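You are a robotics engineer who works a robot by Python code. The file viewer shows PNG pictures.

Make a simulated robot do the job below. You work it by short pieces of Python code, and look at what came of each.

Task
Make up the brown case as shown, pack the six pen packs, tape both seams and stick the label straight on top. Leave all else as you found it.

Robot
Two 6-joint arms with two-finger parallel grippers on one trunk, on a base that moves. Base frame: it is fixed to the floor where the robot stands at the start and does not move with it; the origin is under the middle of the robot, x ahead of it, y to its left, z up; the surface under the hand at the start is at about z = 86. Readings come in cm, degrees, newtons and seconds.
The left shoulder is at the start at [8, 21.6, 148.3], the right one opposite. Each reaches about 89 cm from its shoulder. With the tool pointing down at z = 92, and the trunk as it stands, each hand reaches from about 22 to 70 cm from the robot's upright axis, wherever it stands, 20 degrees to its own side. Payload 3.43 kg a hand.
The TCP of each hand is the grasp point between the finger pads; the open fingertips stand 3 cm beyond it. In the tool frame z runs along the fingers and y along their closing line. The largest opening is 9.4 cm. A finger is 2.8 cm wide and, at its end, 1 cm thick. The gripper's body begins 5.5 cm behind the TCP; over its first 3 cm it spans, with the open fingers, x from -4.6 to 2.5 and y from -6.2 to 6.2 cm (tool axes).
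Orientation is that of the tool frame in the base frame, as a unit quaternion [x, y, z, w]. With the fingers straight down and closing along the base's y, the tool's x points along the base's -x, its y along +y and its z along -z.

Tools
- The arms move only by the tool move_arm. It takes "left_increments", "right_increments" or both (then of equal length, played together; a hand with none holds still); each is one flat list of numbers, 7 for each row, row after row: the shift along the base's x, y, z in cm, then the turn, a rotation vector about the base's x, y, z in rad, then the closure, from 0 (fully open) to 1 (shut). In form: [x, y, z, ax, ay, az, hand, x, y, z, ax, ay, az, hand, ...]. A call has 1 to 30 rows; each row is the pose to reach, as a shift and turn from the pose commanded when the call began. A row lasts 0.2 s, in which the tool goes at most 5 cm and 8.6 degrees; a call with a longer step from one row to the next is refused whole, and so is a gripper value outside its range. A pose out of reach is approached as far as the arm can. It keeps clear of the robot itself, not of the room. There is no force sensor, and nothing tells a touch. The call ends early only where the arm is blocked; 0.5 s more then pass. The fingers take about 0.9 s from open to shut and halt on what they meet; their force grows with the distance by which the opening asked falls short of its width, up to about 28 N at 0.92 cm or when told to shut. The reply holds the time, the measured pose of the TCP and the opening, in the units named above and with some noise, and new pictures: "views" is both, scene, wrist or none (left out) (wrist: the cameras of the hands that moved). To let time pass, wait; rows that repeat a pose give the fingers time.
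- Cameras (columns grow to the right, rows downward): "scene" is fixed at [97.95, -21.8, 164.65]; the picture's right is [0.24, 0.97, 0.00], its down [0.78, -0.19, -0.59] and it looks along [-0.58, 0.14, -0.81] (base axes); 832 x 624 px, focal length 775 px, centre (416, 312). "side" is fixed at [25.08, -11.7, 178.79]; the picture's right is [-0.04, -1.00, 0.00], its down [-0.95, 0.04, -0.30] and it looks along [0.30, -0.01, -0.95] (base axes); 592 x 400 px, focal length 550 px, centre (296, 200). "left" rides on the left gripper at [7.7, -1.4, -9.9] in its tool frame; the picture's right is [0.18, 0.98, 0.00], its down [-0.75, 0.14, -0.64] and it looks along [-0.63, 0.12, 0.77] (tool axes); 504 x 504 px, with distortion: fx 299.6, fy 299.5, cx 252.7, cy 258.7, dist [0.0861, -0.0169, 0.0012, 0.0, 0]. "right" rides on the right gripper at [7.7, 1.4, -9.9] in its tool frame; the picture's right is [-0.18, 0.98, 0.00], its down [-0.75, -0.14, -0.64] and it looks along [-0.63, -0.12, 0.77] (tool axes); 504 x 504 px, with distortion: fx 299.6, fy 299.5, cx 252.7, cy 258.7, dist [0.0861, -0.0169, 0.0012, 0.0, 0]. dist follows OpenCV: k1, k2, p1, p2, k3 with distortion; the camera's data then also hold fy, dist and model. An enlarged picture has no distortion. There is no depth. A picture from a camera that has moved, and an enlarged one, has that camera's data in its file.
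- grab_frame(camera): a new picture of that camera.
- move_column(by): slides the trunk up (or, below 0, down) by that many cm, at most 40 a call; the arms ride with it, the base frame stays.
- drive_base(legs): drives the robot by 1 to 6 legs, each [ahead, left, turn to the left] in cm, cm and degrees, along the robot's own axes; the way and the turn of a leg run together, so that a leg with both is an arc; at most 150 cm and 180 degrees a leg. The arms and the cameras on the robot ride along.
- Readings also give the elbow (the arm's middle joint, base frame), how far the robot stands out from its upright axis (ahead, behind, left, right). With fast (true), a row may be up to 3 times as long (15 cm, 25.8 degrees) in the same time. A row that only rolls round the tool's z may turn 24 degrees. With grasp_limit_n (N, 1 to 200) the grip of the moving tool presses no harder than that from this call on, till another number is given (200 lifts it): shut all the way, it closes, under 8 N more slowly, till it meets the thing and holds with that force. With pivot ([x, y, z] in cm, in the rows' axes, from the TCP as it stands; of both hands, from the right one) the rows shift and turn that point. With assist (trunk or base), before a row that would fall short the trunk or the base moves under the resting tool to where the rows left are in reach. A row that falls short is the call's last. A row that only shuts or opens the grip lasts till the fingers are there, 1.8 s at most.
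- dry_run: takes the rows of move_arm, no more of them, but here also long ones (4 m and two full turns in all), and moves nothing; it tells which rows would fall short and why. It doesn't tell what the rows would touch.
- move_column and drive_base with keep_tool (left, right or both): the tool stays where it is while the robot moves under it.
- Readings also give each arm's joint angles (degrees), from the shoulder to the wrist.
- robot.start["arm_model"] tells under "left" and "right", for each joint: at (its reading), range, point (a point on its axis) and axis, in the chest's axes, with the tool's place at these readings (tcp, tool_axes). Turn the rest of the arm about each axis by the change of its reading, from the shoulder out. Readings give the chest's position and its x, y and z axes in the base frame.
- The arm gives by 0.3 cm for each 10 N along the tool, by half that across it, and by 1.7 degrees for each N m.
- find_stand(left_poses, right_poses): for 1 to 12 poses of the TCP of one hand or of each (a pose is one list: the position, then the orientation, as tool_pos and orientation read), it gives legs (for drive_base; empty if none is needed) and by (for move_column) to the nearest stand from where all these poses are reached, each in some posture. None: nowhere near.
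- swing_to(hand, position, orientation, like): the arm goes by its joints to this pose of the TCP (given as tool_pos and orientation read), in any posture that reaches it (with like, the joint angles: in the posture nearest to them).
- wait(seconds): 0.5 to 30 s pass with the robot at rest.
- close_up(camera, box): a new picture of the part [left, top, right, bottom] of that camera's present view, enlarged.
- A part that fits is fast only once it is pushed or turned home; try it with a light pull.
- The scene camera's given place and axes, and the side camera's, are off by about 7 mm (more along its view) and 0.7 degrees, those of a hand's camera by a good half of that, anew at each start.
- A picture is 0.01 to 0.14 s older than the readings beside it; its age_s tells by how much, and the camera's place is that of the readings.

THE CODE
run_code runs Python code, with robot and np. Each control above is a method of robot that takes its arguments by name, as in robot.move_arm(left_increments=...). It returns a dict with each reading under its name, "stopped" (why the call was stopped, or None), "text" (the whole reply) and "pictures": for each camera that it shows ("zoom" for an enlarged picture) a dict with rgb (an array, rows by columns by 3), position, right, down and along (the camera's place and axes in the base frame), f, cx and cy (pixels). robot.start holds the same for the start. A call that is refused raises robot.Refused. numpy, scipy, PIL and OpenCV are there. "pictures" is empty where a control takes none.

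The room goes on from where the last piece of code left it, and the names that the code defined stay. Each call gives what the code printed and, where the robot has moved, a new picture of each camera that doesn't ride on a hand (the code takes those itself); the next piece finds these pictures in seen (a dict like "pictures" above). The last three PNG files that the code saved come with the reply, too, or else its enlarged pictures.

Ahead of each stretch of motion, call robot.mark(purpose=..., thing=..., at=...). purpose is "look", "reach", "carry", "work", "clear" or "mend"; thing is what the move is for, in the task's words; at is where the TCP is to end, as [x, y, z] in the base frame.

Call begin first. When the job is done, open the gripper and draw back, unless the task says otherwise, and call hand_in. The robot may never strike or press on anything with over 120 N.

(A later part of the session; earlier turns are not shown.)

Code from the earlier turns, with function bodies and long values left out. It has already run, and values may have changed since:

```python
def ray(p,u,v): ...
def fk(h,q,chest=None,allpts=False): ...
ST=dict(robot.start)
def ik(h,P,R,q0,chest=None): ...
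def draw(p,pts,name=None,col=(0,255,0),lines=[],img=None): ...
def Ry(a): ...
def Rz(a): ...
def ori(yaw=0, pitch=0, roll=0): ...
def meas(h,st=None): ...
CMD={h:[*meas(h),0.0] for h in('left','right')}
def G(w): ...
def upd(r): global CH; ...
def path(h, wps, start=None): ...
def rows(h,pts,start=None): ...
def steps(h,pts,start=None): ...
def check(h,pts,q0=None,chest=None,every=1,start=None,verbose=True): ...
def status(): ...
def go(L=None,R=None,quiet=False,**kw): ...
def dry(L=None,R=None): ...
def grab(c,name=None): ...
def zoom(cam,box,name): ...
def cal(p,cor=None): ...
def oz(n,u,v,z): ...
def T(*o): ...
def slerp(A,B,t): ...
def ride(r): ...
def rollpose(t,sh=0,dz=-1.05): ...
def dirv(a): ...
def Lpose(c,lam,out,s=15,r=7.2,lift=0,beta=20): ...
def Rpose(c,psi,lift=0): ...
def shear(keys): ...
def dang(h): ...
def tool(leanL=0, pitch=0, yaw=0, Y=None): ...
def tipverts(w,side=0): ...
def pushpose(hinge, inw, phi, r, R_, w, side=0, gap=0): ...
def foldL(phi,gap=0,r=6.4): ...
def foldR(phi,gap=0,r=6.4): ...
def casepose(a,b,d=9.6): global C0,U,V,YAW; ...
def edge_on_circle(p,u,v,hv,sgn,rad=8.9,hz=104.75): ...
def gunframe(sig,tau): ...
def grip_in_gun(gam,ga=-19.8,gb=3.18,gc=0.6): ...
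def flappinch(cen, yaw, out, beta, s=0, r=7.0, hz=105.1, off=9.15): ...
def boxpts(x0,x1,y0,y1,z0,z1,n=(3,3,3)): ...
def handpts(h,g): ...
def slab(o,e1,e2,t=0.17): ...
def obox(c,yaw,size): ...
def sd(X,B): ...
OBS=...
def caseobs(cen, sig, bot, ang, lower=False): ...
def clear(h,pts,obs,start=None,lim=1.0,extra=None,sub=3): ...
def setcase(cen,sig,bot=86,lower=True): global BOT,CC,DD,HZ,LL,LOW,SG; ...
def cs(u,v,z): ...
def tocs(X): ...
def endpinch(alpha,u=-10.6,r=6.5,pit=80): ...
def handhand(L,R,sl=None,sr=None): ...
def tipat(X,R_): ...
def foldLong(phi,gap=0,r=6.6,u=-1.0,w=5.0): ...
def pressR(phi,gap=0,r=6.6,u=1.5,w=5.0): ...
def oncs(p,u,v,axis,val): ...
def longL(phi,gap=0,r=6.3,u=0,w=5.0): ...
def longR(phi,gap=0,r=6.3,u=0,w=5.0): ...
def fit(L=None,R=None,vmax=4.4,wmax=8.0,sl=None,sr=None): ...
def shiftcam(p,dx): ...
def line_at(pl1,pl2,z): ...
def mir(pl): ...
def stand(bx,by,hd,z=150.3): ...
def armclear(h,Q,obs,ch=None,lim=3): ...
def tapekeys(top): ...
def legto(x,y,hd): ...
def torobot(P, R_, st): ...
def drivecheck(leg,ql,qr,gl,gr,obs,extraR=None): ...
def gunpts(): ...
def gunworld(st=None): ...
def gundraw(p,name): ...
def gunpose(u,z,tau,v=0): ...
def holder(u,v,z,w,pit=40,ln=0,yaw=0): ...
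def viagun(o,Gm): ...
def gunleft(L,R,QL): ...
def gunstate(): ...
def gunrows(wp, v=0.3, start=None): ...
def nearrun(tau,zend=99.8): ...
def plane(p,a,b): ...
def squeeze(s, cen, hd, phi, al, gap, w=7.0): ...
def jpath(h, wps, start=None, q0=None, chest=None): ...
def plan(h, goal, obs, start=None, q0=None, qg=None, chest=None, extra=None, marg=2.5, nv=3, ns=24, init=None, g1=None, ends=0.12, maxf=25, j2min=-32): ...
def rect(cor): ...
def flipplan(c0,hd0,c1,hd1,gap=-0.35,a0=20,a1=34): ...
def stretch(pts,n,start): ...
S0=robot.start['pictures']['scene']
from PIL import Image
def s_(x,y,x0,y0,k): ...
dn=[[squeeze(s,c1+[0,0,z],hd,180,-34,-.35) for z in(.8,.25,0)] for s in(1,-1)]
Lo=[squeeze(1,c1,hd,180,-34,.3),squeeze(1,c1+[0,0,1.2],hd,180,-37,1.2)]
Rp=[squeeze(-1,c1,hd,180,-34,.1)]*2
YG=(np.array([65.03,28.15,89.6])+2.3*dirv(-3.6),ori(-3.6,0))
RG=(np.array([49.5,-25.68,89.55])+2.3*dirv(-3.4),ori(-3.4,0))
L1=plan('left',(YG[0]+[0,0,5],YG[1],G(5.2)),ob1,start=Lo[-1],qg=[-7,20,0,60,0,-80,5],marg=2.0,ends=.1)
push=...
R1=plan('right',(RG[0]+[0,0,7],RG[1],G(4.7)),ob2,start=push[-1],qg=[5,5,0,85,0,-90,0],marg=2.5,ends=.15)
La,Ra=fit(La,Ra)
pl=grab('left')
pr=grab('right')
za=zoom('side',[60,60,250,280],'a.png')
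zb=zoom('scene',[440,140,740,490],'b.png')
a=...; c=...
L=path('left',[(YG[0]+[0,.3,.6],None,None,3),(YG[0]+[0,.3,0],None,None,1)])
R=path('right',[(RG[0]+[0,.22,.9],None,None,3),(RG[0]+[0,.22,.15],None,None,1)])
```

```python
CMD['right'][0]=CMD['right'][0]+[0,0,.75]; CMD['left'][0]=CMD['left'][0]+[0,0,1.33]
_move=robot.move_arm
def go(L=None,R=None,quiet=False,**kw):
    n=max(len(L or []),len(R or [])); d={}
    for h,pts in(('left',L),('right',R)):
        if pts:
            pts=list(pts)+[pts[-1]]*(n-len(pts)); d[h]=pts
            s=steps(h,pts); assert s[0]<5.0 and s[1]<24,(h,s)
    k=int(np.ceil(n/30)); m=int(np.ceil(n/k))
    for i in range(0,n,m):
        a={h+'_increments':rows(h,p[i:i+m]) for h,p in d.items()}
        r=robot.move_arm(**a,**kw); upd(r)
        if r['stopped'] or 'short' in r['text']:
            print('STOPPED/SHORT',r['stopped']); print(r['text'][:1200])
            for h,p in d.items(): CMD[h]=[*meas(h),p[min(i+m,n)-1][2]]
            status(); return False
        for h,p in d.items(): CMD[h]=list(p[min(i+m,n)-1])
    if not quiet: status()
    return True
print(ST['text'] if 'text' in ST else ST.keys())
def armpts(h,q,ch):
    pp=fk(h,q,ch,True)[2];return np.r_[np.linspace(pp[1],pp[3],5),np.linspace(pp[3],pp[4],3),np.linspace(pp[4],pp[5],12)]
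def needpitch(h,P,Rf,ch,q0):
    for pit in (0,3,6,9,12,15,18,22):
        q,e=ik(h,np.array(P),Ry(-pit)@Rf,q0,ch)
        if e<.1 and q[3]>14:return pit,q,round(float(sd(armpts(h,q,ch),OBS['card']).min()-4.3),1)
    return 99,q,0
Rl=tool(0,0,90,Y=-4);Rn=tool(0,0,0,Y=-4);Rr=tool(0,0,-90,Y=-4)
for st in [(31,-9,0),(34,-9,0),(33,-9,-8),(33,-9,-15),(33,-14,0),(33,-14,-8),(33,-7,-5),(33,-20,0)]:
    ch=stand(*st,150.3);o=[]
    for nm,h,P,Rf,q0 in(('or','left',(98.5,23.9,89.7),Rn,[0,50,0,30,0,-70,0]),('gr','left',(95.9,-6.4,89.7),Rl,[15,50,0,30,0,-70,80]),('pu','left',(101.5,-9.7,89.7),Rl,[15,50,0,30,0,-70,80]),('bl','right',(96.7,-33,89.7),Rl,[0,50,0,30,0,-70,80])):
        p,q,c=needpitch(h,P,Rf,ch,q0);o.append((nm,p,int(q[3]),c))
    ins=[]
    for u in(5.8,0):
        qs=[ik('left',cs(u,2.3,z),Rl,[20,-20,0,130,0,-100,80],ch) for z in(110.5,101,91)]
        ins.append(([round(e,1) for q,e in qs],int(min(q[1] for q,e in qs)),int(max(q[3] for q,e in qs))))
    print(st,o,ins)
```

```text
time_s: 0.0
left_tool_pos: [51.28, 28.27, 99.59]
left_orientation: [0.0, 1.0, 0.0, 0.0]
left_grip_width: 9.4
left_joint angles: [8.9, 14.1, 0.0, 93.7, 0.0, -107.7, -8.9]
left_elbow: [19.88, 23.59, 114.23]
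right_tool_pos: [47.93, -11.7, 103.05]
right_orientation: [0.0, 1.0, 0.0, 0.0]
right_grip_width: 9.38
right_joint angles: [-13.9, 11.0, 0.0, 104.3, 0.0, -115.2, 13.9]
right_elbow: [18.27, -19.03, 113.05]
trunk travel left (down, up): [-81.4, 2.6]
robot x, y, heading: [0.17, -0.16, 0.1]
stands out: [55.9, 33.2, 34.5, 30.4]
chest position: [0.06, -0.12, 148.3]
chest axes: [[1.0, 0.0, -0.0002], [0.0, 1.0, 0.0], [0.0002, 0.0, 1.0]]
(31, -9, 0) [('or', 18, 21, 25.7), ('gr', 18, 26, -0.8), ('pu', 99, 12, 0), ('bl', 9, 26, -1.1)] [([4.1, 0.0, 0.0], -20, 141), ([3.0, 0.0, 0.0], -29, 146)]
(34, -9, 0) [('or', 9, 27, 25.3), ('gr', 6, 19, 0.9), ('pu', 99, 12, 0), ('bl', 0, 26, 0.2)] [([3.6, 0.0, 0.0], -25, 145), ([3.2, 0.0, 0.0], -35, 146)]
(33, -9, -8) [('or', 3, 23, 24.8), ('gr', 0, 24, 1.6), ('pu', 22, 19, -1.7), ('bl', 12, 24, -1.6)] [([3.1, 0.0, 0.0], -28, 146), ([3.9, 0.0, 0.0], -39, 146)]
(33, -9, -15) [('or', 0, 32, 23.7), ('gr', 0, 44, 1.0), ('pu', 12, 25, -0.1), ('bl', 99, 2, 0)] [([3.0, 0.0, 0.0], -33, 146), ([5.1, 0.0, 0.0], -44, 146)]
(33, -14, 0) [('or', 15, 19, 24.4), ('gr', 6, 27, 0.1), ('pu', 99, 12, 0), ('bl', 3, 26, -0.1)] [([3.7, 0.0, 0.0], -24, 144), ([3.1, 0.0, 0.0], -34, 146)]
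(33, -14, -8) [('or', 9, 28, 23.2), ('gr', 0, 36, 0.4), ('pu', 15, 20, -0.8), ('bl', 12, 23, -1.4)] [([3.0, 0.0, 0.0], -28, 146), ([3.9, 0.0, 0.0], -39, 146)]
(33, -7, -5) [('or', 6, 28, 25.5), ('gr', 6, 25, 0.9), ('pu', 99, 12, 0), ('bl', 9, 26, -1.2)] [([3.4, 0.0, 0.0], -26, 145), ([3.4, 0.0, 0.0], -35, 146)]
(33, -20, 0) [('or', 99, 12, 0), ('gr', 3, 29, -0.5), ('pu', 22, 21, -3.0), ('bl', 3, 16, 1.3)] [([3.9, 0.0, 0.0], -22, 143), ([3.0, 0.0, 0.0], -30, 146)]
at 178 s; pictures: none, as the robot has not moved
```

```python
def smooth(pts,start,k=1,keep=2):
    a=[tuple(start)]+list(pts)
    for _ in range(k):
        b=[a[0]]
        for i in range(1,len(a)):
            if i>=len(a)-keep: b.append(a[i]);continue
            b.append((a[i][0]*.5+(a[i-1][0]+a[i+1][0])*.25,slerp(a[i][1],slerp(a[i-1][1],a[i+1][1],.5),.5),a[i][2]))
        a=b
    return a[1:]
def packpts(cen,Rp,P,R_):
    X=boxpts(-7.73,7.73,-1.7,1.7,-1.25,1.25,(7,2,2))@Rp.T+cen;return {'pack':(X-P)@R_}
HELD={}
def hold(h,cen,yaw):
    P,R_=meas(h);HELD[h]=(R_.T@(np.array(cen)-P),R_.T@Rz(yaw));print('pack in tool',HELD[h][0])
def heldpts(h):
    c,Rp=HELD[h];return {'pack':boxpts(-7.73,7.73,-1.7,1.7,-1.25,1.25,(7,2,2))@Rp.T+c}
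def viapack(h,cen,Rp,g=None):
    c,Rh=HELD[h];R_=Rp@Rh.T;return np.array(cen)-R_@c,R_,CMD[h][2] if g is None else g
def cobs():
    o=dict(OBS);o.update(caseobs(CC,SG,86,[0,0,0,0],False));return o
hold('left',(65.05,28.27,87.25),-3.6);hold('right',(49.5,-25.82,87.25),-3.4)
OBS.pop('red');OBS.pop('yellow')
setcase(np.array([55.45,6.4]),-3.55,lower=False)
def slot(h,u,zb,yaw,tilt=None):
    Rp=Rz(SG+yaw) if tilt is None else tilt@Rz(SG+yaw);return viapack(h,cs(u,0,zb+1.25),Rp)
ob=cobs()
PL,RL,gl=CMD['left'];PR,RR,gr=CMD['right']
L0=[(PL+[-.3,0,1.5],RL,gl),(PL+[-.8,-.3,4.5],RL,gl)]
topL=slot('left',0,105.2,-90,Ry(-4))
L1=plan('left',topL,ob,start=L0[-1],qg=[20,20,0,90,0,-110,-110],extra=heldpts('left'),marg=2.2,ends=.12)
L2=path('left',[(*slot('left',0,99,-90),2),(*slot('left',0,88,-90),3),(*slot('left',0,86.42,-90),2)],start=L1[-1])
L=smooth(L0+L1+L2,CMD['left']);check('left',L);clear('left',L,ob,lim=1.5,extra=heldpts('left'))
print(np.round([r[0] for r in L],0).tolist())
```

```text
pack in tool [2.33 0.02 3.58]
pack in tool [ 2.3  -0.02  2.98]
goal ik err 0.7795406889904394 [ -23.   20.    0.   99.   -1. -115.  -72.]
plan left rows 15 short of margin {}
left n 24 step 4.0 7.5 bad [(0, 1.0, 7), (1, 1.5, 2), (2, 0.7, 2), (3, 0.6, 2), (4, 2.0, 3), (5, 4.0, 3), (6, 6.2, 3), (7, 8.2, 3), (8, 10.0, 3), (9, 11.4, 3), (10, 12.7, 3), (11, 13.6, 4), (12, 14.3, 4), (13, 14.8, 5), (14, 15.1, 5), (15, 15.3, 5), (16, 15.0, 4), (17, 13.8, 2), (18, 12.2, 3), (19, 10.4, 5), (20, 8.7, 5), (21, 7.4, 3), (22, 6.6, 2), (23, 6.4, 0)] 
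  min [-22.  51.   0.   2.  -1. -82. -72.] max [  7.  77.   0.   2.   7. -59. -10.] end [-22.  51.   0.   2.   0. -59. -72.]
   left ('pack', 'table') {0: 0.7, 22: 0.9, 23: 0.4}
   left ('pack', 'flap left') {16: 1.3, 17: 1.2, 18: 1.2, 19: 1.2, 20: 1.2}
   left ('pack', 'flap right') {16: 1.1, 17: 1.2, 18: 1.2, 19: 1.2, 20: 1.2}
   left ('pack', 'wall left') {19: 1.2, 20: 1.2, 21: 1.2, 22: 1.2, 23: 1.2}
   left ('pack', 'wall right') {19: 1.2, 20: 1.2, 21: 1.2, 22: 1.2, 23: 1.2}
[[67.0, 28.0, 93.0], [68.0, 28.0, 95.0], [70.0, 27.0, 97.0], [71.0, 25.0, 99.0], [71.0, 23.0, 102.0], [70.0, 22.0, 106.0], [70.0, 20.0, 109.0], [69.0, 17.0, 112.0], [68.0, 14.0, 115.0], [67.0, 11.0, 117.0], [66.0, 9.0, 118.0], [64.0, 7.0, 118.0], [63.0, 5.0, 117.0], [61.0, 4.0, 116.0], [59.0, 4.0, 114.0], [57.0, 4.0, 112.0], [56.0, 4.0, 110.0], [55.0, 4.0, 107.0], [55.0, 4.0, 104.0], [55.0, 4.0, 100.0], [55.0, 4.0, 96.0], [55.0, 4.0, 93.0], [55.0, 4.0, 92.0], [55.0, 4.0, 91.0]]
at 178 s; pictures: none, as the robot has not moved
```

```python
_ik0=ik
def ik(h,P,R,q0,chest=None):
    q,e=_ik0(h,P,R,q0,chest)
    if e>.2 and q[3]<15:
        q1=np.array(q0,float);q1[3]=45;q1[1]-=18;q1[5]-=18;q2,e2=_ik0(h,P,R,q1,chest)
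        if e2<e:return q2,e2
    return q,e
def tiltto(h,P,deg,chest=None):
    sh=fk(h,np.zeros(7),chest,True)[2][1];d=np.array(P)-sh;a=np.degrees(np.arctan2(d[1],d[0]));return Rz(a)@Ry(-deg)@Rz(-a)
def insertion(h,u,zb,yaw,start,pre,qg,tl=7,chest=None,q0=None,obs=None,marg=2.0,**kw):
    obs=obs or cobs()
    top=slot(h,u,106.6,yaw,tiltto(h,cs(u,0,0),tl,chest))
    A=plan(h,top,obs,start=pre[-1] if pre else start,qg=qg,q0=q0,chest=chest,extra=heldpts(h),marg=marg,ends=.12,**kw)
    B=path(h,[(*slot(h,u,99.5,yaw,tiltto(h,cs(u,0,0),tl*.25,chest)),2),(*slot(h,u,zb+1.3,yaw),3),(*slot(h,u,zb,yaw),2)],start=A[-1])
    o=smooth(pre+A+B,start);Q=check(h,o,q0=q0,chest=chest,start=start);clear(h,o,obs,start=start,lim=1.1,extra=heldpts(h));armclear(h,Q,obs,chest,lim=1.5)
    print('   ',np.round([r[0] for r in o],0).astype(int).tolist());return o
L=insertion('left',0,86.42,-90,CMD['left'],[(PL+[-.1,0,1.5],RL,gl),(PL+[-.8,0,5],RL,gl)],[-20,20,0,90,0,-110,-70],maxf=40)
R=insertion('right',-5.8,86.75,90,CMD['right'],[(PR+[0,0,1.5],RR,gr),(PR+[0,.5,5.5],RR,gr)],[-35,15,0,95,0,-110,-50],tl=10,maxf=40)
```

```text
goal ik err 0.7627311469982762 [ -22.   19.    0.  104.   -0. -115.  -72.]
plan left rows 13 short of margin {}
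left n 22 step 4.3 7.2 bad [] 
  min [ -22.   18.    0.   36.    0. -115.  -72.] max [  7.  40.   0. 102.   5. -76. -11.] end [-22.  20.   0.  67.   0. -87. -72.]
   left ('pack', 'table') {0: 0.7, 20: 0.8, 21: 0.4}
   arm left clear
    [[67, 28, 93], [67, 28, 96], [67, 27, 100], [67, 25, 103], [67, 23, 106], [66, 21, 109], [66, 19, 111], [65, 17, 113], [63, 14, 114], [62, 11, 114], [61, 8, 115], [60, 6, 114], [58, 5, 114], [57, 4, 113], [55, 4, 111], [55, 4, 108], [55, 4, 104], [55, 4, 100], [55, 4, 96], [55, 4, 93], [55, 4, 92], [55, 4, 91]]
plan right rows 12 short of margin {'flap right': -2.1}
right n 21 step 4.2 7.5 bad [] 
  min [ -39.    7.    0.   61.   -0. -111.  -48.] max [  6.  23.   0. 101.   0. -84.  -2.] end [-39.  23.   0.  61.  -0. -84. -48.]
   right ('pack', 'table') {0: 0.9, 20: 0.7}
   right ('pack', 'flap right') {7: 0.3, 8: 0.1, 9: 0.0, 10: -0.2, 11: -0.1, 12: 0.0, 13: -0.0, 14: 0.9}
   right ('tip', 'flap right') {8: -0.2, 9: -0.1, 10: -0.2}
   right ('finger', 'flap right') {8: 0.1, 9: 0.1, 10: 0.4}
   arm right clear
    [[52, -25, 93], [52, -25, 95], [53, -23, 97], [54, -20, 98], [54, -17, 100], [55, -14, 101], [55, -11, 102], [55, -8, 103], [54, -5, 105], [54, -2, 106], [53, 0, 107], [52, 3, 108], [51, 6, 110], [50, 8, 110], [50, 9, 107], [50, 9, 104], [50, 9, 99], [50, 9, 95], [50, 9, 93], [50, 9, 91], [50, 9, 91]]
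at 178 s; pictures: none, as the robot has not moved
```

```python
def sobs():
    o=dict(OBS);o['case']=obox((*CC[:2],95.65),SG,(26.8,18.8,19.3));return o
def insertion(h,u,zb,yaw,start,pre,qg,tl=10,chest=None,q0=None,marg=2.0,**kw):
    obs=cobs()
    top=slot(h,u,107.0,yaw,tiltto(h,cs(u,0,0),tl,chest))
    A=plan(h,top,sobs(),start=pre[-1] if pre else start,qg=qg,q0=q0,chest=chest,extra=heldpts(h),marg=marg,ends=.12,**kw)
    B=path(h,[(*slot(h,u,99.5,yaw,tiltto(h,cs(u,0,0),tl*.25,chest)),2),(*slot(h,u,zb+1.3,yaw),3),(*slot(h,u,zb,yaw),2)],start=A[-1])
    o=smooth(pre+A+B,start);Q=check(h,o,q0=q0,chest=chest,start=start);clear(h,o,obs,start=start,lim=1.0,extra=heldpts(h));armclear(h,Q,obs,chest,lim=1.5)
    print('   ',np.round([r[0] for r in o],0).astype(int).tolist());return o
L=insertion('left',0,86.42,-90,CMD['left'],[(PL+[-.1,0,1.5],RL,gl),(PL+[-.8,0,5],RL,gl)],[-20,20,0,90,0,-110,-70],tl=12,maxf=40)
R=insertion('right',-5.8,86.75,90,CMD['right'],[(PR+[0,0,1.5],RR,gr),(PR+[0,.5,5.5],RR,gr)],[-35,15,0,95,0,-110,-50],tl=11,maxf=40)
dry(L,None)
```

```text
plan left rows 13 short of margin {}
left n 22 step 4.4 7.2 bad [] 
  min [ -22.   17.    0.   36.   -8. -113.  -72.] max [  7.  40.   0. 107.   0. -76. -11.] end [-22.  20.   0.  67.   0. -87. -72.]
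   left ('pack', 'table') {0: 0.7, 20: 0.8, 21: 0.4}
   left ('pack', 'flap left') {15: 1.0}
   arm left clear
    [[67, 28, 93], [67, 28, 96], [67, 27, 98], [68, 25, 101], [68, 24, 104], [68, 22, 107], [68, 21, 109], [67, 19, 111], [66, 17, 113], [65, 14, 114], [63, 12, 114], [61, 10, 114], [59, 8, 114], [57, 6, 113], [55, 5, 111], [55, 4, 108], [55, 4, 104], [55, 4, 100], [55, 4, 96], [55, 4, 93], [55, 4, 92], [55, 4, 91]]
plan right rows 13 short of margin {}
right n 22 step 4.3 7.2 bad [] 
  min [ -39.    7.    0.   61.   -6. -112.  -48.] max [  6.  23.   0. 112.   0. -84.  -2.] end [-39.  23.   0.  61.  -0. -84. -48.]
   right ('pack', 'table') {0: 0.9, 21: 0.8}
   right ('pack', 'flap right') {14: 0.8, 15: 0.9}
   arm right clear
    [[52, -25, 93], [52, -25, 95], [52, -23, 98], [53, -21, 100], [53, -19, 102], [54, -17, 104], [54, -15, 106], [54, -12, 108], [55, -10, 110], [55, -7, 112], [55, -4, 113], [54, 0, 114], [53, 3, 114], [51, 6, 113], [50, 8, 111], [50, 9, 108], [50, 9, 104], [50, 9, 99], [50, 9, 95], [50, 9, 93], [50, 9, 91], [50, 9, 91]]
every row is in reach
at 178 s; pictures: scene, side
```

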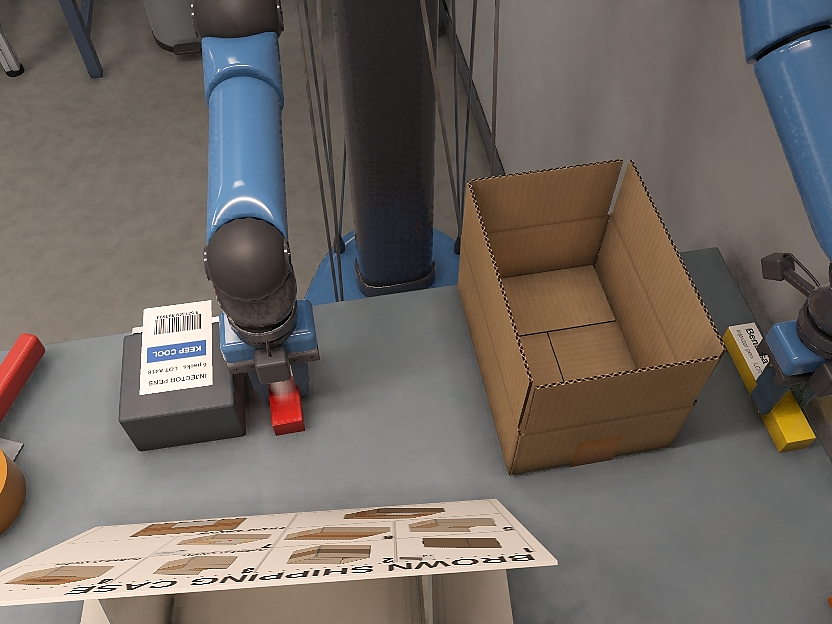

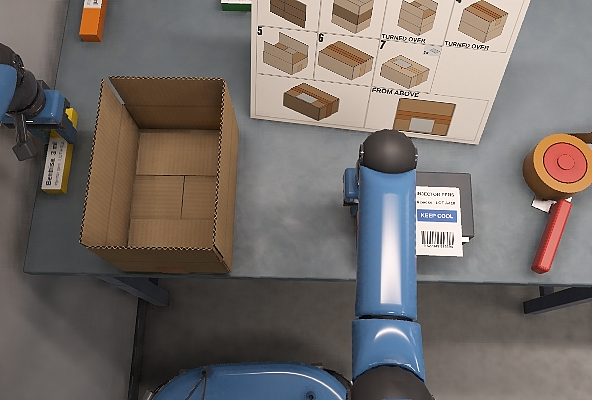

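```python
robot.mark(purpose='carry',thing='yellow pen pack',at=list(map(float,L[-1][0])))
Rw=stretch(R[:6],12,CMD['right'])
go(L[:15],Rw)
za=zoom('side',[60,60,250,280],'a.png'); zb=zoom('scene',[440,40,740,400],'b.png'); pl=grab('left','l.png')
P_,R_=meas('left');X=(boxpts(-7.73,7.73,-1.7,1.7,-1.25,1.25,(2,2,2))@HELD['left'][1].T+HELD['left'][0])@R_.T+P_
draw(cal(zb),list(X),'b.png')
```

```text
left [ 55.7    4.8  111.09] err [ 0.46  0.09 -0.09] ang 0.2 w 3.29 q [ -22.   18.    0.  105.   -1. -112.  -71.]
right [ 53.74 -17.15 103.98] err [ 0.14 -0.13 -0.09] ang 0.5 w 3.27 q [  -7.    9.    0.  104.   -3. -107.  -18.]
t 182.7 chest [3.65, -0.08, 150.24]
at 183 s; pictures: scene, side, a.png, l.png, b.png
```

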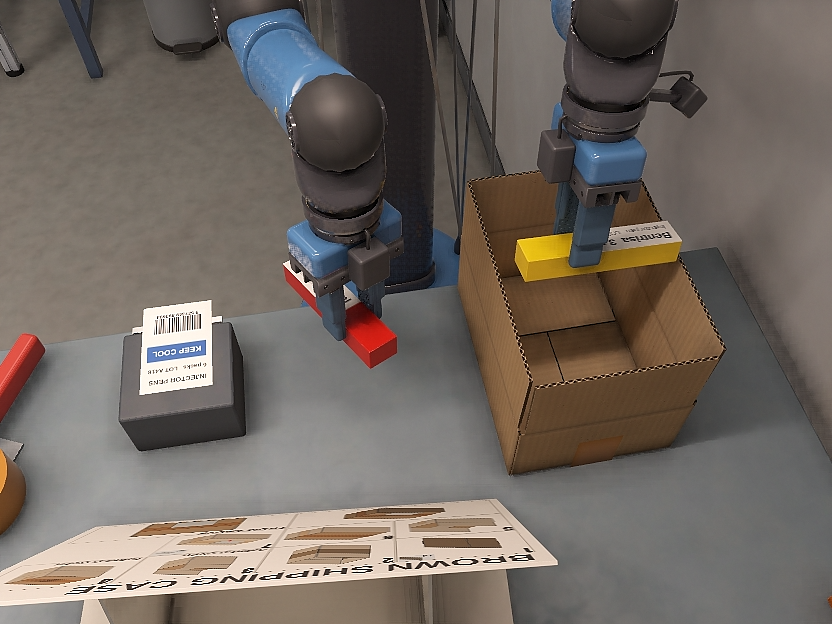

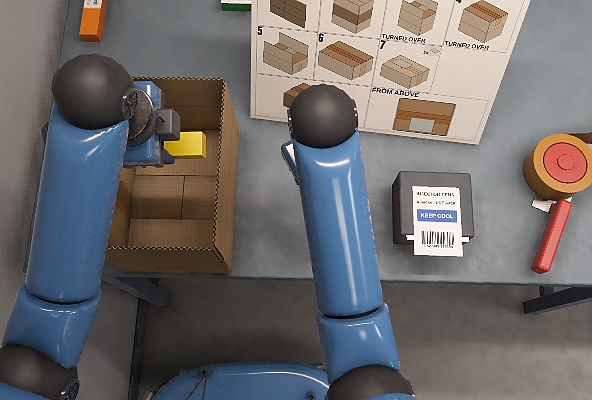

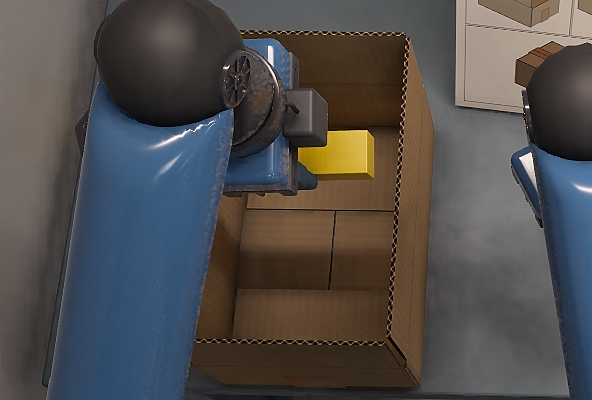

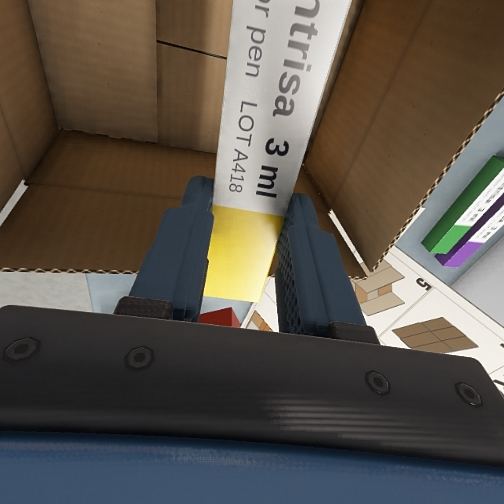

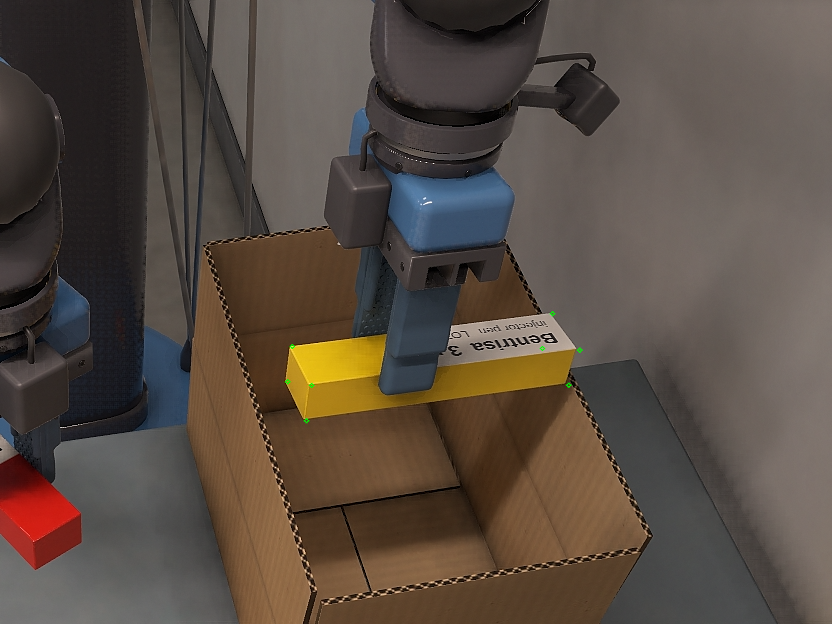

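```python
zg=zoom('left',[400,130,504,290],'a.png')
Li=[(p-[.3,0,0],r,g) for p,r,g in L[15:]]
robot.mark(purpose='carry',thing='yellow pen pack',at=list(map(float,Li[-1][0])))
go(Li,None)
robot.mark(purpose='clear',thing='yellow pen pack',at=list(map(float,Li[-1][0]+[0,0,20])))
go([(*CMD['left'][:2],G(4.4))],None)
PL,RL,gl=CMD['left']
Lt=(np.array([60,23,114.]),ori(5,22))
up=path('left',[(PL+[0,0,2],RL,gl,1),(PL+[0,0,13],tiltto('left',PL,3)@RL,gl,3),(PL+[-.5,.5,20],tiltto('left',PL,12)@RL,gl,2)])
L=smooth(up+plan('left',(*Lt,G(5.4)),sobs(),start=up[-1],qg=[-5,15,0,105,0,-100,0],marg=2.5),CMD['left'])
clear('left',L,cobs(),lim=1.2);QL=check('left',L)
Rr=[tuple(CMD['right'])]*5+R[6:]
handhand(L,Rr); dry(L,Rr)
```

```text
left [55.14  3.81 91.15] err [ 0.14 -0.28 -0.11] ang 0.2 w 3.29 q [-22.  19.   0.  67.   0. -86. -72.]
right [ 53.74 -17.13 103.97] err [ 0.14 -0.11 -0.1 ] ang 0.5 w 3.27 q [  -7.    9.    0.  104.   -3. -107.  -18.]
t 184.3 chest [3.67, -0.06, 150.24]
left [55.19  3.8  91.14] err [ 0.19 -0.29 -0.12] ang 0.3 w 4.4 q [-22.  20.   0.  67.   0. -87. -72.]
right [ 53.74 -17.14 103.97] err [ 0.14 -0.12 -0.1 ] ang 0.5 w 3.27 q [  -7.    9.    0.  104.   -3. -107.  -18.]
t 185.1 chest [3.66, -0.07, 150.24]
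plan left rows 13 short of margin {}
   left clear
left n 19 step 3.8 7.5 bad [] 
  min [ -22.   15.    0.   73.   -1. -112.  -72.] max [  1.  18.   0. 112.   1. -91.   3.] end [   1.   16.    0.  112.   -1. -106.    3.]
   hand-hand [10.2 10.5 10.6 10.2 11.2  9.6  8.5  7.7  6.3  4.8  2.9  1.5  1.4  1.5  1.8  2.6  2.6  4.6  5.7  6.2  6.4]
every row is in reach
at 185 s; pictures: scene, side, a.png
```

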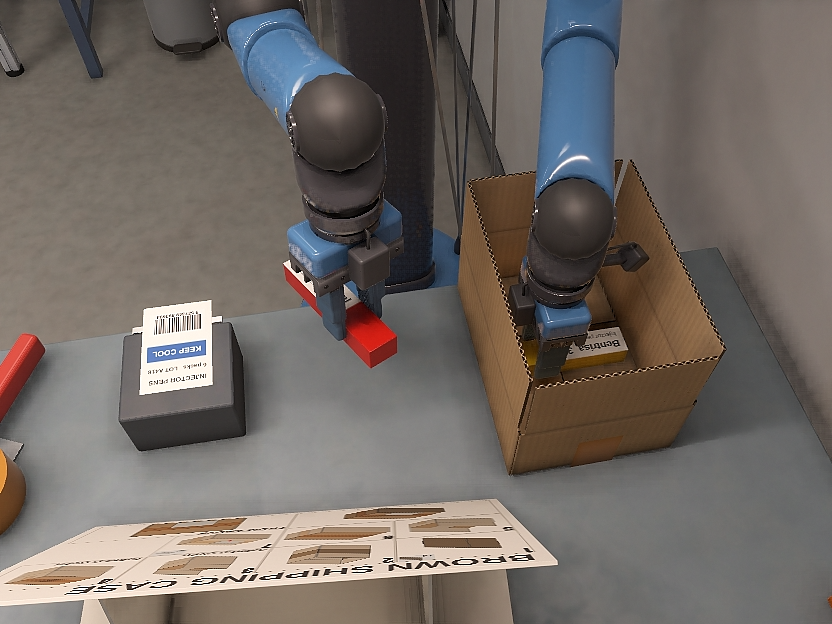

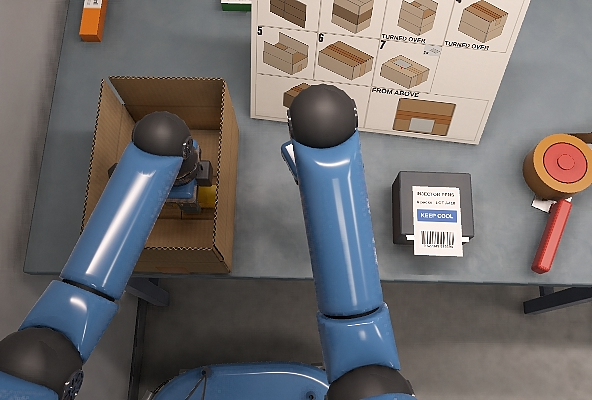

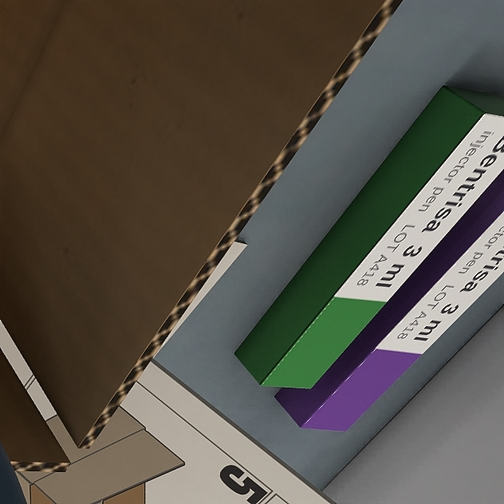

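```python
print('green',oz(zg,445,85,86),oz(zg,234,353,86),oz(zg,262,386,88.5),oz(zg,313,388,88.5),oz(zg,486,114,88.5),'purple',oz(zg,301,428,88.5),oz(zg,347,431,88.5),oz(zg,275,397,86))
Lt=(np.array([61,26,114.]),ori(5,22))
L=smooth(up+plan('left',(*Lt,G(5.4)),sobs(),start=up[-1],qg=[-5,15,0,105,0,-100,0],marg=2.5),CMD['left'])
Rr=[tuple(CMD['right'])]*10+[(p+np.array([-.2,.2,0])*min(1,i/8),r,g) for i,(p,r,g) in enumerate(R[6:15])]
handhand(L,Rr); clear('left',L,cobs(),lim=1.2)
robot.mark(purpose='carry',thing='red pen pack',at=list(map(float,R[-1][0])))
go(L,Rr)
P_,R_=meas('right');print('pack centre',tocs(P_+R_@HELD['right'][0]))
zb=zoom('scene',[440,40,740,400],'b.png');X=(boxpts(-7.73,7.73,-1.7,1.7,-1.25,1.25,(2,2,2))@HELD['right'][1].T+HELD['right'][0])@R_.T+P_
draw(cal(zb),list(X),'b.png'); pl=grab('left','l.png')
```

```text
green [94.39 -1.   86.  ] [ 93.27 -16.43  86.  ] [ 93.43 -16.53  88.5 ] [ 96.76 -16.67  88.5 ] [94.36 -1.05 88.5 ] purple [ 98.12 -19.71  88.5 ] [101.46 -20.    88.5 ] [ 98.13 -19.72  86.  ]
plan left rows 13 short of margin {}
   hand-hand [10.2 10.5 10.6 10.2 11.2 11.9 13.1 14.6 16.3 17.9 17.3 16.6 15.5 14.4 13.3 12.3 11.  10.2  9.5]
   left clear
left [ 61.15  25.85 114.12] err [ 0.15 -0.15  0.12] ang 0.2 w 5.46 q [   5.   18.    0.  109.   -0. -105.    0.]
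right [ 49.77   8.04 110.64] err [ 0.1  -0.23 -0.17] ang 0.4 w 3.27 q [ -38.   20.    0.  102.   -1. -111.  -47.]
t 189.8 chest [3.64, -0.05, 150.24]
pack centre [ -5.39  -0.69 107.46]
at 190 s; pictures: scene, side, b.png, l.png
```

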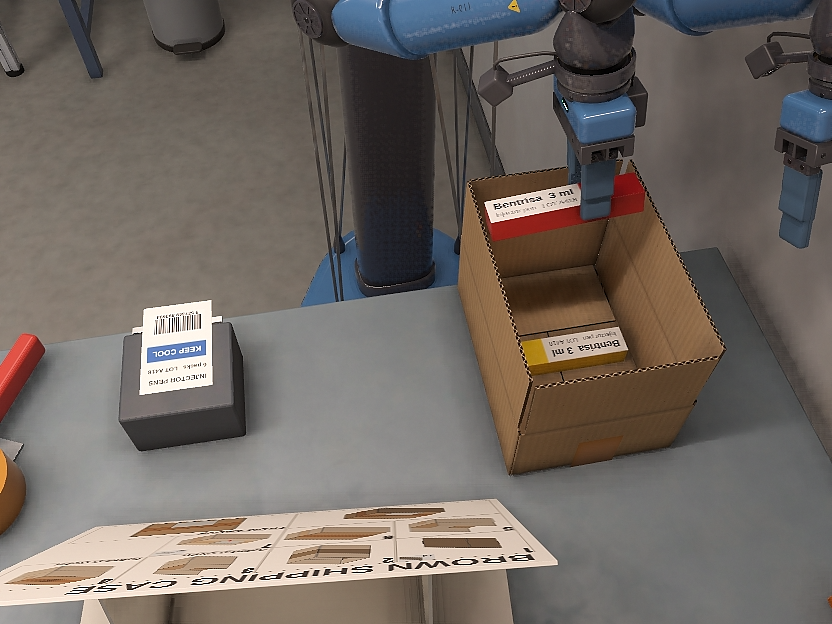

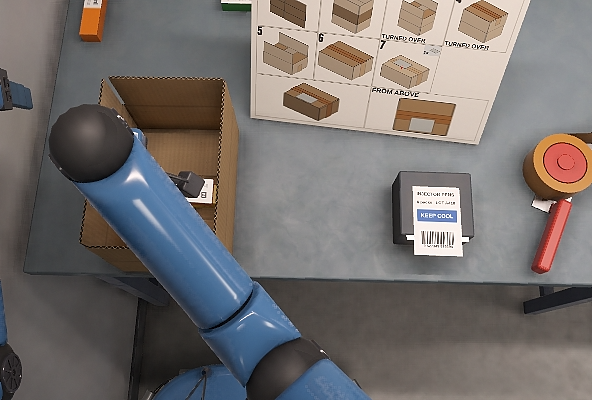

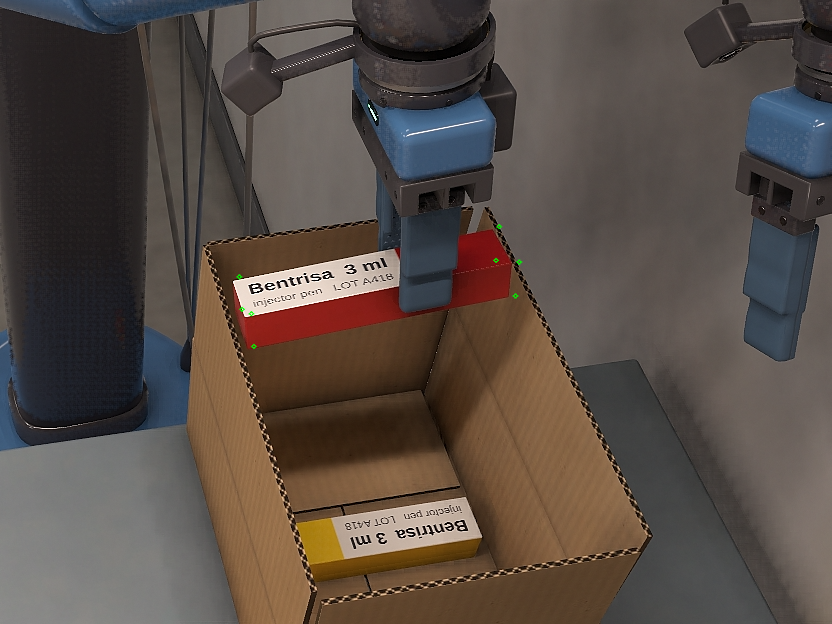

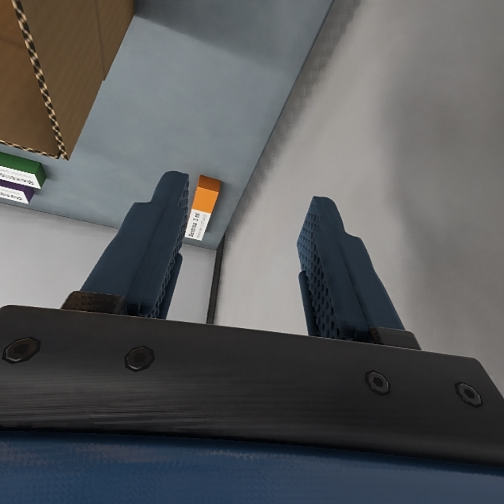

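```python
off=np.array([-.1,.55,.08])
Ri=[(R[14][0]+off+[0,.45,-.8],R[14][1],R[14][2])]+[(p+off,r,g) for p,r,g in R[15:]]
clear('right',Ri,cobs(),lim=1.2,extra=heldpts('right'))
go(None,Ri)
robot.mark(purpose='clear',thing='red pen pack',at=list(map(float,Ri[-1][0]+[0,0,20])))
go(None,[(*CMD['right'][:2],G(4.4))],quiet=True)
zo=zoom('left',[160,160,260,260],'a.png'); zg2=zoom('left',[0,130,90,220],'b.png')
```

```text
right ('pack', 'flap left') {1: 0.6, 2: 0.6, 3: 0.7, 4: 0.7}
   right ('pack', 'wall left') {3: 0.7, 4: 0.7, 5: 0.7, 6: 0.7, 7: 0.7}
   right ('pack', 'table') {7: 0.8}
left [ 61.16  25.85 114.12] err [ 0.16 -0.15  0.12] ang 0.2 w 5.46 q [   5.   18.    0.  109.   -0. -105.    0.]
right [49.83  9.39 90.97] err [ 0.13 -0.23 -0.08] ang 0.3 w 3.27 q [-39.  24.   0.  60.  -0. -84. -48.]
t 191.7 chest [3.64, 0.02, 150.34]
at 192 s; pictures: scene, side, a.png, b.png
```

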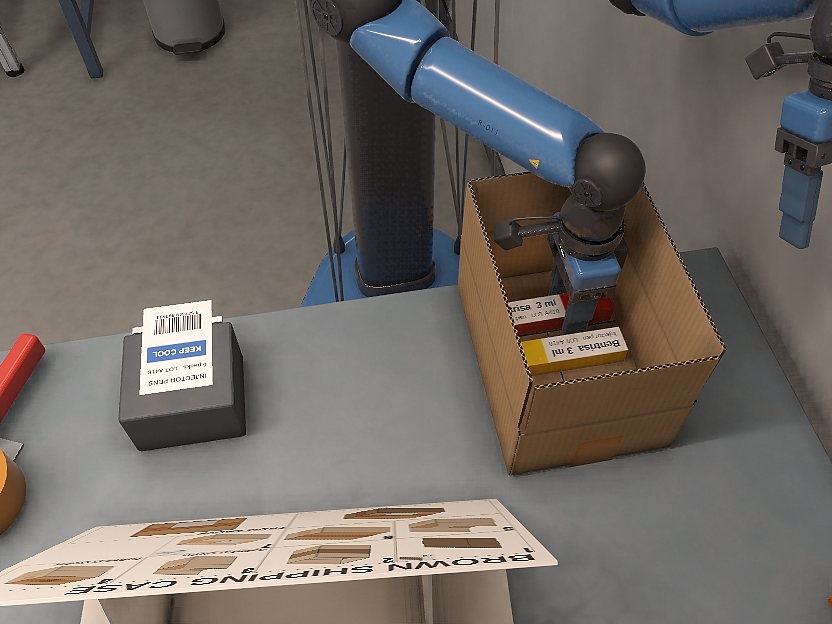

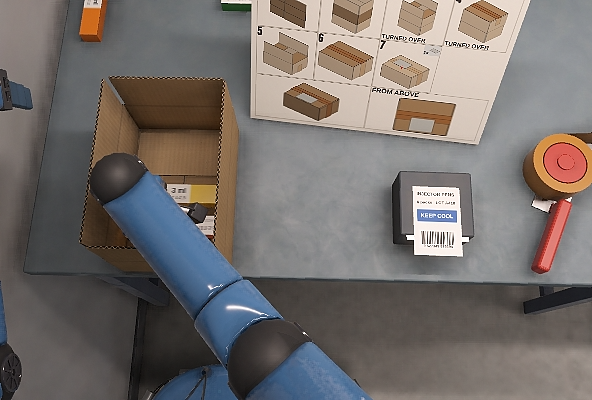

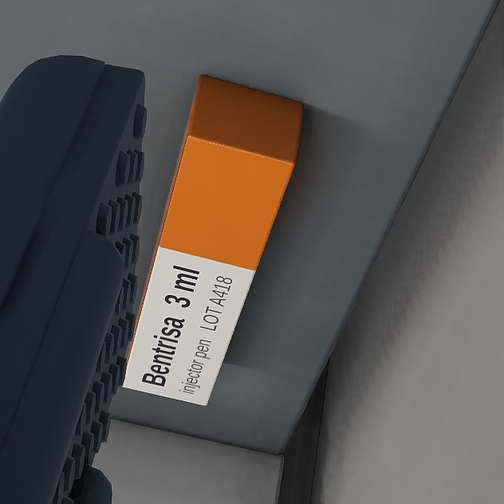

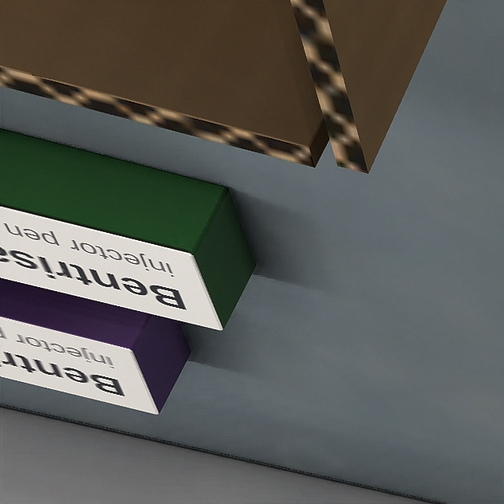

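```python
print('orange',[oz(zo,*p,88.5) for p in[(191,135),(295,163),(205,405),(124,386)]],oz(zo,201,74,86),oz(zo,303,102,86))
print('green',oz(zg2,229,186,86),oz(zg2,193,251,88.5),oz(zg2,222,330,88.5),'purple',oz(zg2,135,349,88.5),oz(zg2,158,413,88.5))
print('green tri',T((zg,486,114),(zg2,193,251)),T((zg,445,85),(zg2,229,186)))
print('back edge',oz(zg2,0,405,86),oz(zg2,440,502,86),oz(zo,283,455,86))
print('card top-left',T((zg,325,489),(zg2,0,0)) if 0 else '')
r=robot.grab_frame(camera='scene'); print(r['text'][:1500])
```

```text
orange [array([88.22, 23.09, 88.5 ]), array([88.4 , 26.35, 88.5 ]), array([103.9 ,  25.34,  88.5 ]), array([103.67,  22.14,  88.5 ])] [88.24 23.02 86.  ] [88.4 26.3 86. ]
green [94.4  -0.58 86.  ] [94.32 -0.56 88.5 ] [97.79 -0.85 88.5 ] purple [99.71 -3.75 88.5 ] [103.04  -4.19  88.5 ]
green tri (array([96.26, -1.66, 87.08]), [0.01, 0.01]) (array([96.07, -1.54, 84.67]), [0.02, 0.02])
back edge [108.68 -11.74  86.  ] [109.42   1.94  86.  ] [111.1   29.31  86.  ]
card top-left 
taken
at 192 s; pictures: none, as the robot has not moved
```

```python
PK={'orange':(np.array([96.05,24.2]),-3.6),'green':(np.array([95.55,-8.7]),86.4),'purple':(np.array([100.55,-11.9]),85.5),'blue':(np.array([98.0,-33.4]),86)}
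def needpitch(h,P,Rf,ch,q0):
    for pit in (0,2,4,6,8,10,12,15,18,22):
        q,e=ik(h,np.array(P),Ry(-pit)@Rf,q0,ch)
        if e<.1 and q[3]>14:return pit,q,round(float(sd(armpts(h,q,ch),OBS['card']).min()-3.9),1)
    return 99,q,0
Rl=tool(0,0,90,Y=-4);Rll=tool(8,0,90,Y=-4)
for st in [(32.5,-9,0),(33.5,-9,0),(33.5,-9,3),(33.5,-13,3),(33,-9,-4),(33,-9,-12),(33,-8,-18),(32,-7,-24)]:
    ch=stand(*st,150.4);o=[]
    for nm,h,P,Rf,q0 in(('or','left',(98.2,24.05,90.2),Rn,[0,50,0,30,0,-70,0]),('gr','left',(95.7,-6.0,90.2),Rll,[15,50,0,30,0,-70,80]),('pu','left',(100.75,-9.0,90.2),Rll,[15,50,0,30,0,-70,80]),('bl','right',(98.1,-31,90.3),Rl,[0,50,0,30,0,-70,80])):
        p,q,c=needpitch(h,P,Rf,ch,q0);o.append((nm,p,int(q[3]),c))
    print(st,o)
```

```text
(32.5, -9, 0) [('or', 10, 17, 26.2), ('gr', 8, 25, 3.5), ('pu', 99, 12, 0), ('bl', 6, 20, 1.3)]
(33.5, -9, 0) [('or', 8, 24, 26.0), ('gr', 4, 20, 4.0), ('pu', 99, 12, 0), ('bl', 4, 25, 1.0)]
(33.5, -9, 3) [('or', 10, 15, 26.4), ('gr', 8, 21, 3.5), ('pu', 99, 12, 0), ('bl', 0, 21, 2.2)]
(33.5, -13, 3) [('or', 15, 24, 25.2), ('gr', 4, 15, 3.7), ('pu', 99, 12, 0), ('bl', 0, 19, 2.5)]
(33, -9, -4) [('or', 6, 26, 25.6), ('gr', 2, 27, 4.1), ('pu', 22, 24, 1.0), ('bl', 10, 24, 0.2)]
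(33, -9, -12) [('or', 0, 30, 24.6), ('gr', 0, 43, 4.0), ('pu', 8, 15, 3.5), ('bl', 22, 25, -2.4)]
(33, -8, -18) [('or', 0, 42, 23.9), ('gr', 0, 52, 4.0), ('pu', 2, 18, 4.4), ('bl', 99, 2, 0)]
(32, -7, -24) [('or', 0, 45, 23.5), ('gr', 0, 55, 3.9), ('pu', 0, 23, 4.2), ('bl', 99, 2, 0)]
at 192 s; pictures: none, as the robot has not moved
```

```python
zc=zoom('scene',[270,0,520,320],'a.png'); Image.fromarray(S0['rgb'][0:320,260:530]).resize((810,960),Image.BICUBIC).save('b.png')
r=robot.wait.__doc__; print(ST['stands out'], ST['trunk travel left (down, up)'])
```

```text
[60.3, 38.1, 34.2, 35.0] [-83.4, 0.6]
at 192 s; pictures: a.png, b.png
```

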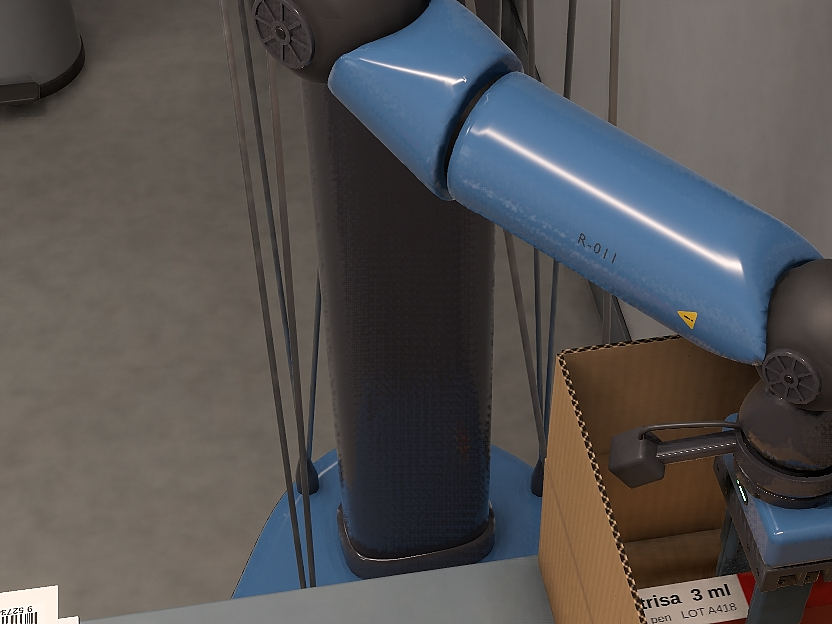

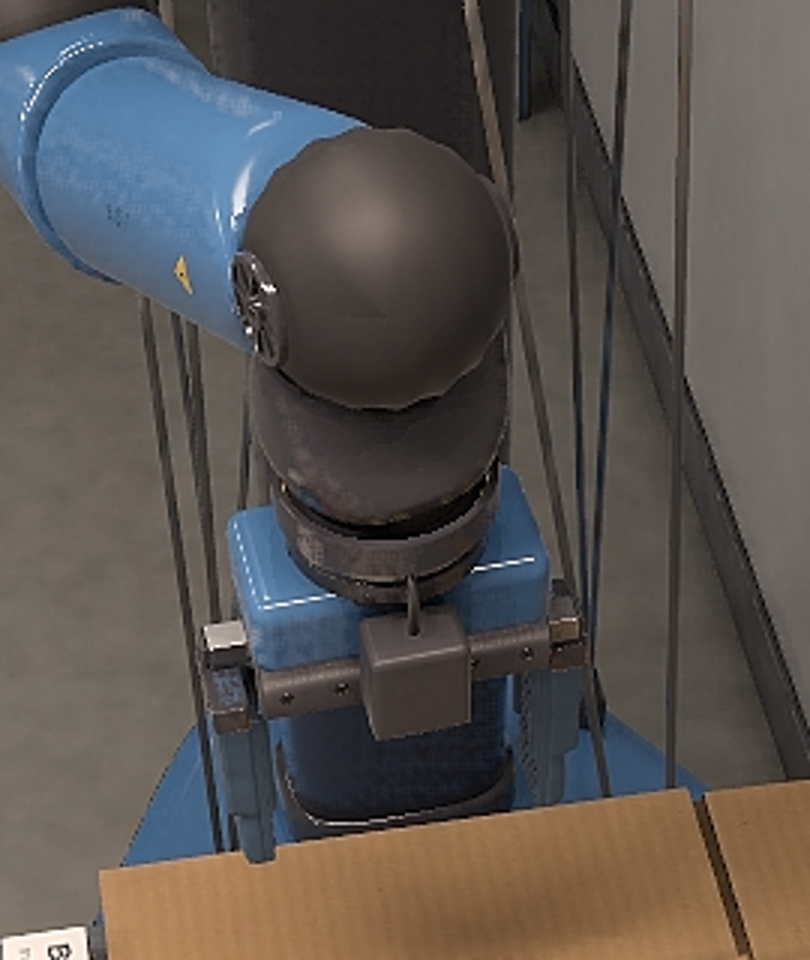

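```python
def planeR(p,a,b,base):
    o1,d1=ray(cal(p),*a);o2,d2=ray(cal(p),*b);M=Rz(-base[2]);o=M@(o1-[base[0],base[1],0]);n=M@np.cross(d1,d2);n/=np.linalg.norm(n);return n,n@o
bn=ST['robot x, y, heading'];b0=(0.17,-0.16,0.1);print(bn)
def rod(pr,pl):
    n1,d1=pr;n2,d2=pl;n2=n2*[1,-1,1]
    return [np.round(np.linalg.solve(np.array([n1,n2,[0,0,1]]),[d1,d2,z]),1).tolist() for z in(30,60,86,105,125)]
k=lambda x,y:s_(x,y,260,0,3)
print('outer',rod(planeR(zc,(224,0),(303,587),bn),planeR(S0,k(686,0),k(670,785),b0)))
print('outer',rod(planeR(zc,(224,0),(303,587),bn),planeR(zc,(615,0),(607,335),bn)))
print('inner',rod(planeR(zc,(271,70),(312,587),bn),planeR(S0,k(470,0),k(605,795),b0)))
print('column sides',[ (planeR(zc,a,b,bn)) for a,b in[((306,100),(343,500)),((494,240),(490,500))]])
for z in(20,25,30): print(z,[np.round(Rz(-bn[2])@(oz(zc,*p,z)-[bn[0],bn[1],0]),1) for p in[(350,560),(420,560),(490,535),(307,490),(541,495)]])
```

```text
[3.72, -0.25, 0.4]
outer [[8.9, -15.3, 30.0], [4.5, -14.9, 60.0], [0.6, -14.5, 86.0], [-2.2, -14.2, 105.0], [-5.2, -13.9, 125.0]]
outer [[10.4, -15.4, 30.0], [5.6, -15.0, 60.0], [1.5, -14.6, 86.0], [-1.5, -14.3, 105.0], [-4.7, -14.0, 125.0]]
inner [[0.4, -13.8, 30.0], [-13.3, -11.1, 60.0], [-25.1, -8.8, 86.0], [-33.7, -7.1, 105.0], [-42.9, -5.3, 125.0]]
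column sides [(array([-0.14, -0.99,  0.  ]), np.float64(9.400505141098208)), (array([-0.27, -0.96, -0.01]), np.float64(-5.888170450252718))]
20 [array([-15. ,  -7.2,  20. ]), array([-12.9,   0.9,  20. ]), array([-14.6,  10.1,  20. ]), array([-27.1, -10.2,  20. ]), array([-19.1,  17.9,  20. ])]
25 [array([-11.2,  -7.8,  25. ]), array([-9.2,  0.1, 25. ]), array([-10.8,   9. ,  25. ]), array([-22.9, -10.6,  25. ]), array([-15.2,  16.5,  25. ])]
30 [array([-7.4, -8.3, 30. ]), array([-5.5, -0.7, 30. ]), array([-7. ,  7.9, 30. ]), array([-18.6, -11. ,  30. ]), array([-11.2,  15.1,  30. ])]
at 192 s; pictures: none, as the robot has not moved
```

```python
for st in [(31,-7.5,-22),(32,-8,-18),(31.5,-8,-22),(34,-9,1)]:
    ch=stand(*st,150.3);o=[]
    for nm,h,P,Rf,q0 in(('or','left',(98.2,24.05,90.2),Rn,[0,50,0,30,0,-70,0]),('gr','left',(95.7,-6.0,90.2),Rll,[15,50,0,30,0,-70,80]),('pu','left',(100.75,-9.2,90.2),tool(4,0,90,Y=-4),[15,50,0,30,0,-70,80]),('bl','right',(98.1,-31,90.3),Rl,[0,50,0,30,0,-70,80])):
        p,q,c=needpitch(h,P,Rf,ch,q0);o.append((nm,p,int(q[3]),c))
    print(st,o)
PR,RR,gr=CMD['right']
up=path('right',[(PR+[0,0,2],RR,gr,1),(PR+[0,-.2,13],tiltto('right',PR,3)@RR,gr,3),(PR+[-.3,-1,20],tiltto('right',PR,12)@RR,gr,2)])
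Rt=(np.array([61,-22,119.]),tool(0,27,90,Y=0))
R=smooth(up+plan('right',(*Rt,G(5.4)),sobs(),start=up[-1],qg=[0,25,0,110,0,-105,-90],marg=2.5),CMD['right'])
clear('right',R,cobs(),lim=1.2);QR=check('right',R);handhand([tuple(CMD['left'])],R)
leg=legto(31.5,-8,-22);print(leg);drivecheck(leg,np.array(ST['left_joint angles']),QR[-1],G(5.4),G(5.4),sobs())
```

```text
(31, -7.5, -22) [('or', 0, 37, 23.9), ('gr', 0, 50, 3.9), ('pu', 6, 26, 2.2), ('bl', 99, 2, 0)]
(32, -8, -18) [('or', 0, 37, 24.2), ('gr', 0, 48, 4.0), ('pu', 6, 21, 2.6), ('bl', 99, 2, 0)]
(31.5, -8, -22) [('or', 0, 39, 23.6), ('gr', 0, 52, 3.8), ('pu', 4, 26, 2.5), ('bl', 99, 2, 0)]
(34, -9, 1) [('or', 6, 15, 26.2), ('gr', 4, 23, 4.0), ('pu', 99, 12, 0), ('bl', 0, 17, 2.7)]
plan right rows 9 short of margin {}
   right clear
right n 15 step 3.8 3.7 bad [] 
  min [ -39.   17.    0.   66.   -2. -112.  -91.] max [  1.  23.   0. 117.   0. -89. -47.] end [   1.   19.    0.  117.    0. -109.  -91.]
   hand-hand [ 7.7  6.9  7.   8.   8.8 10.  12.2 15.  18.  21.1 24.1 27.2 30.3 33.4 36.5]
[28.92399688374628, -2.42267269848665, -22.4]
   left clear
   right clear
   ends 31.5 -8.0 -22.0 [ 94.42  -5.74 113.99] [ 76.24 -50.09 119.02]
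at 192 s; pictures: none, as the robot has not moved
```

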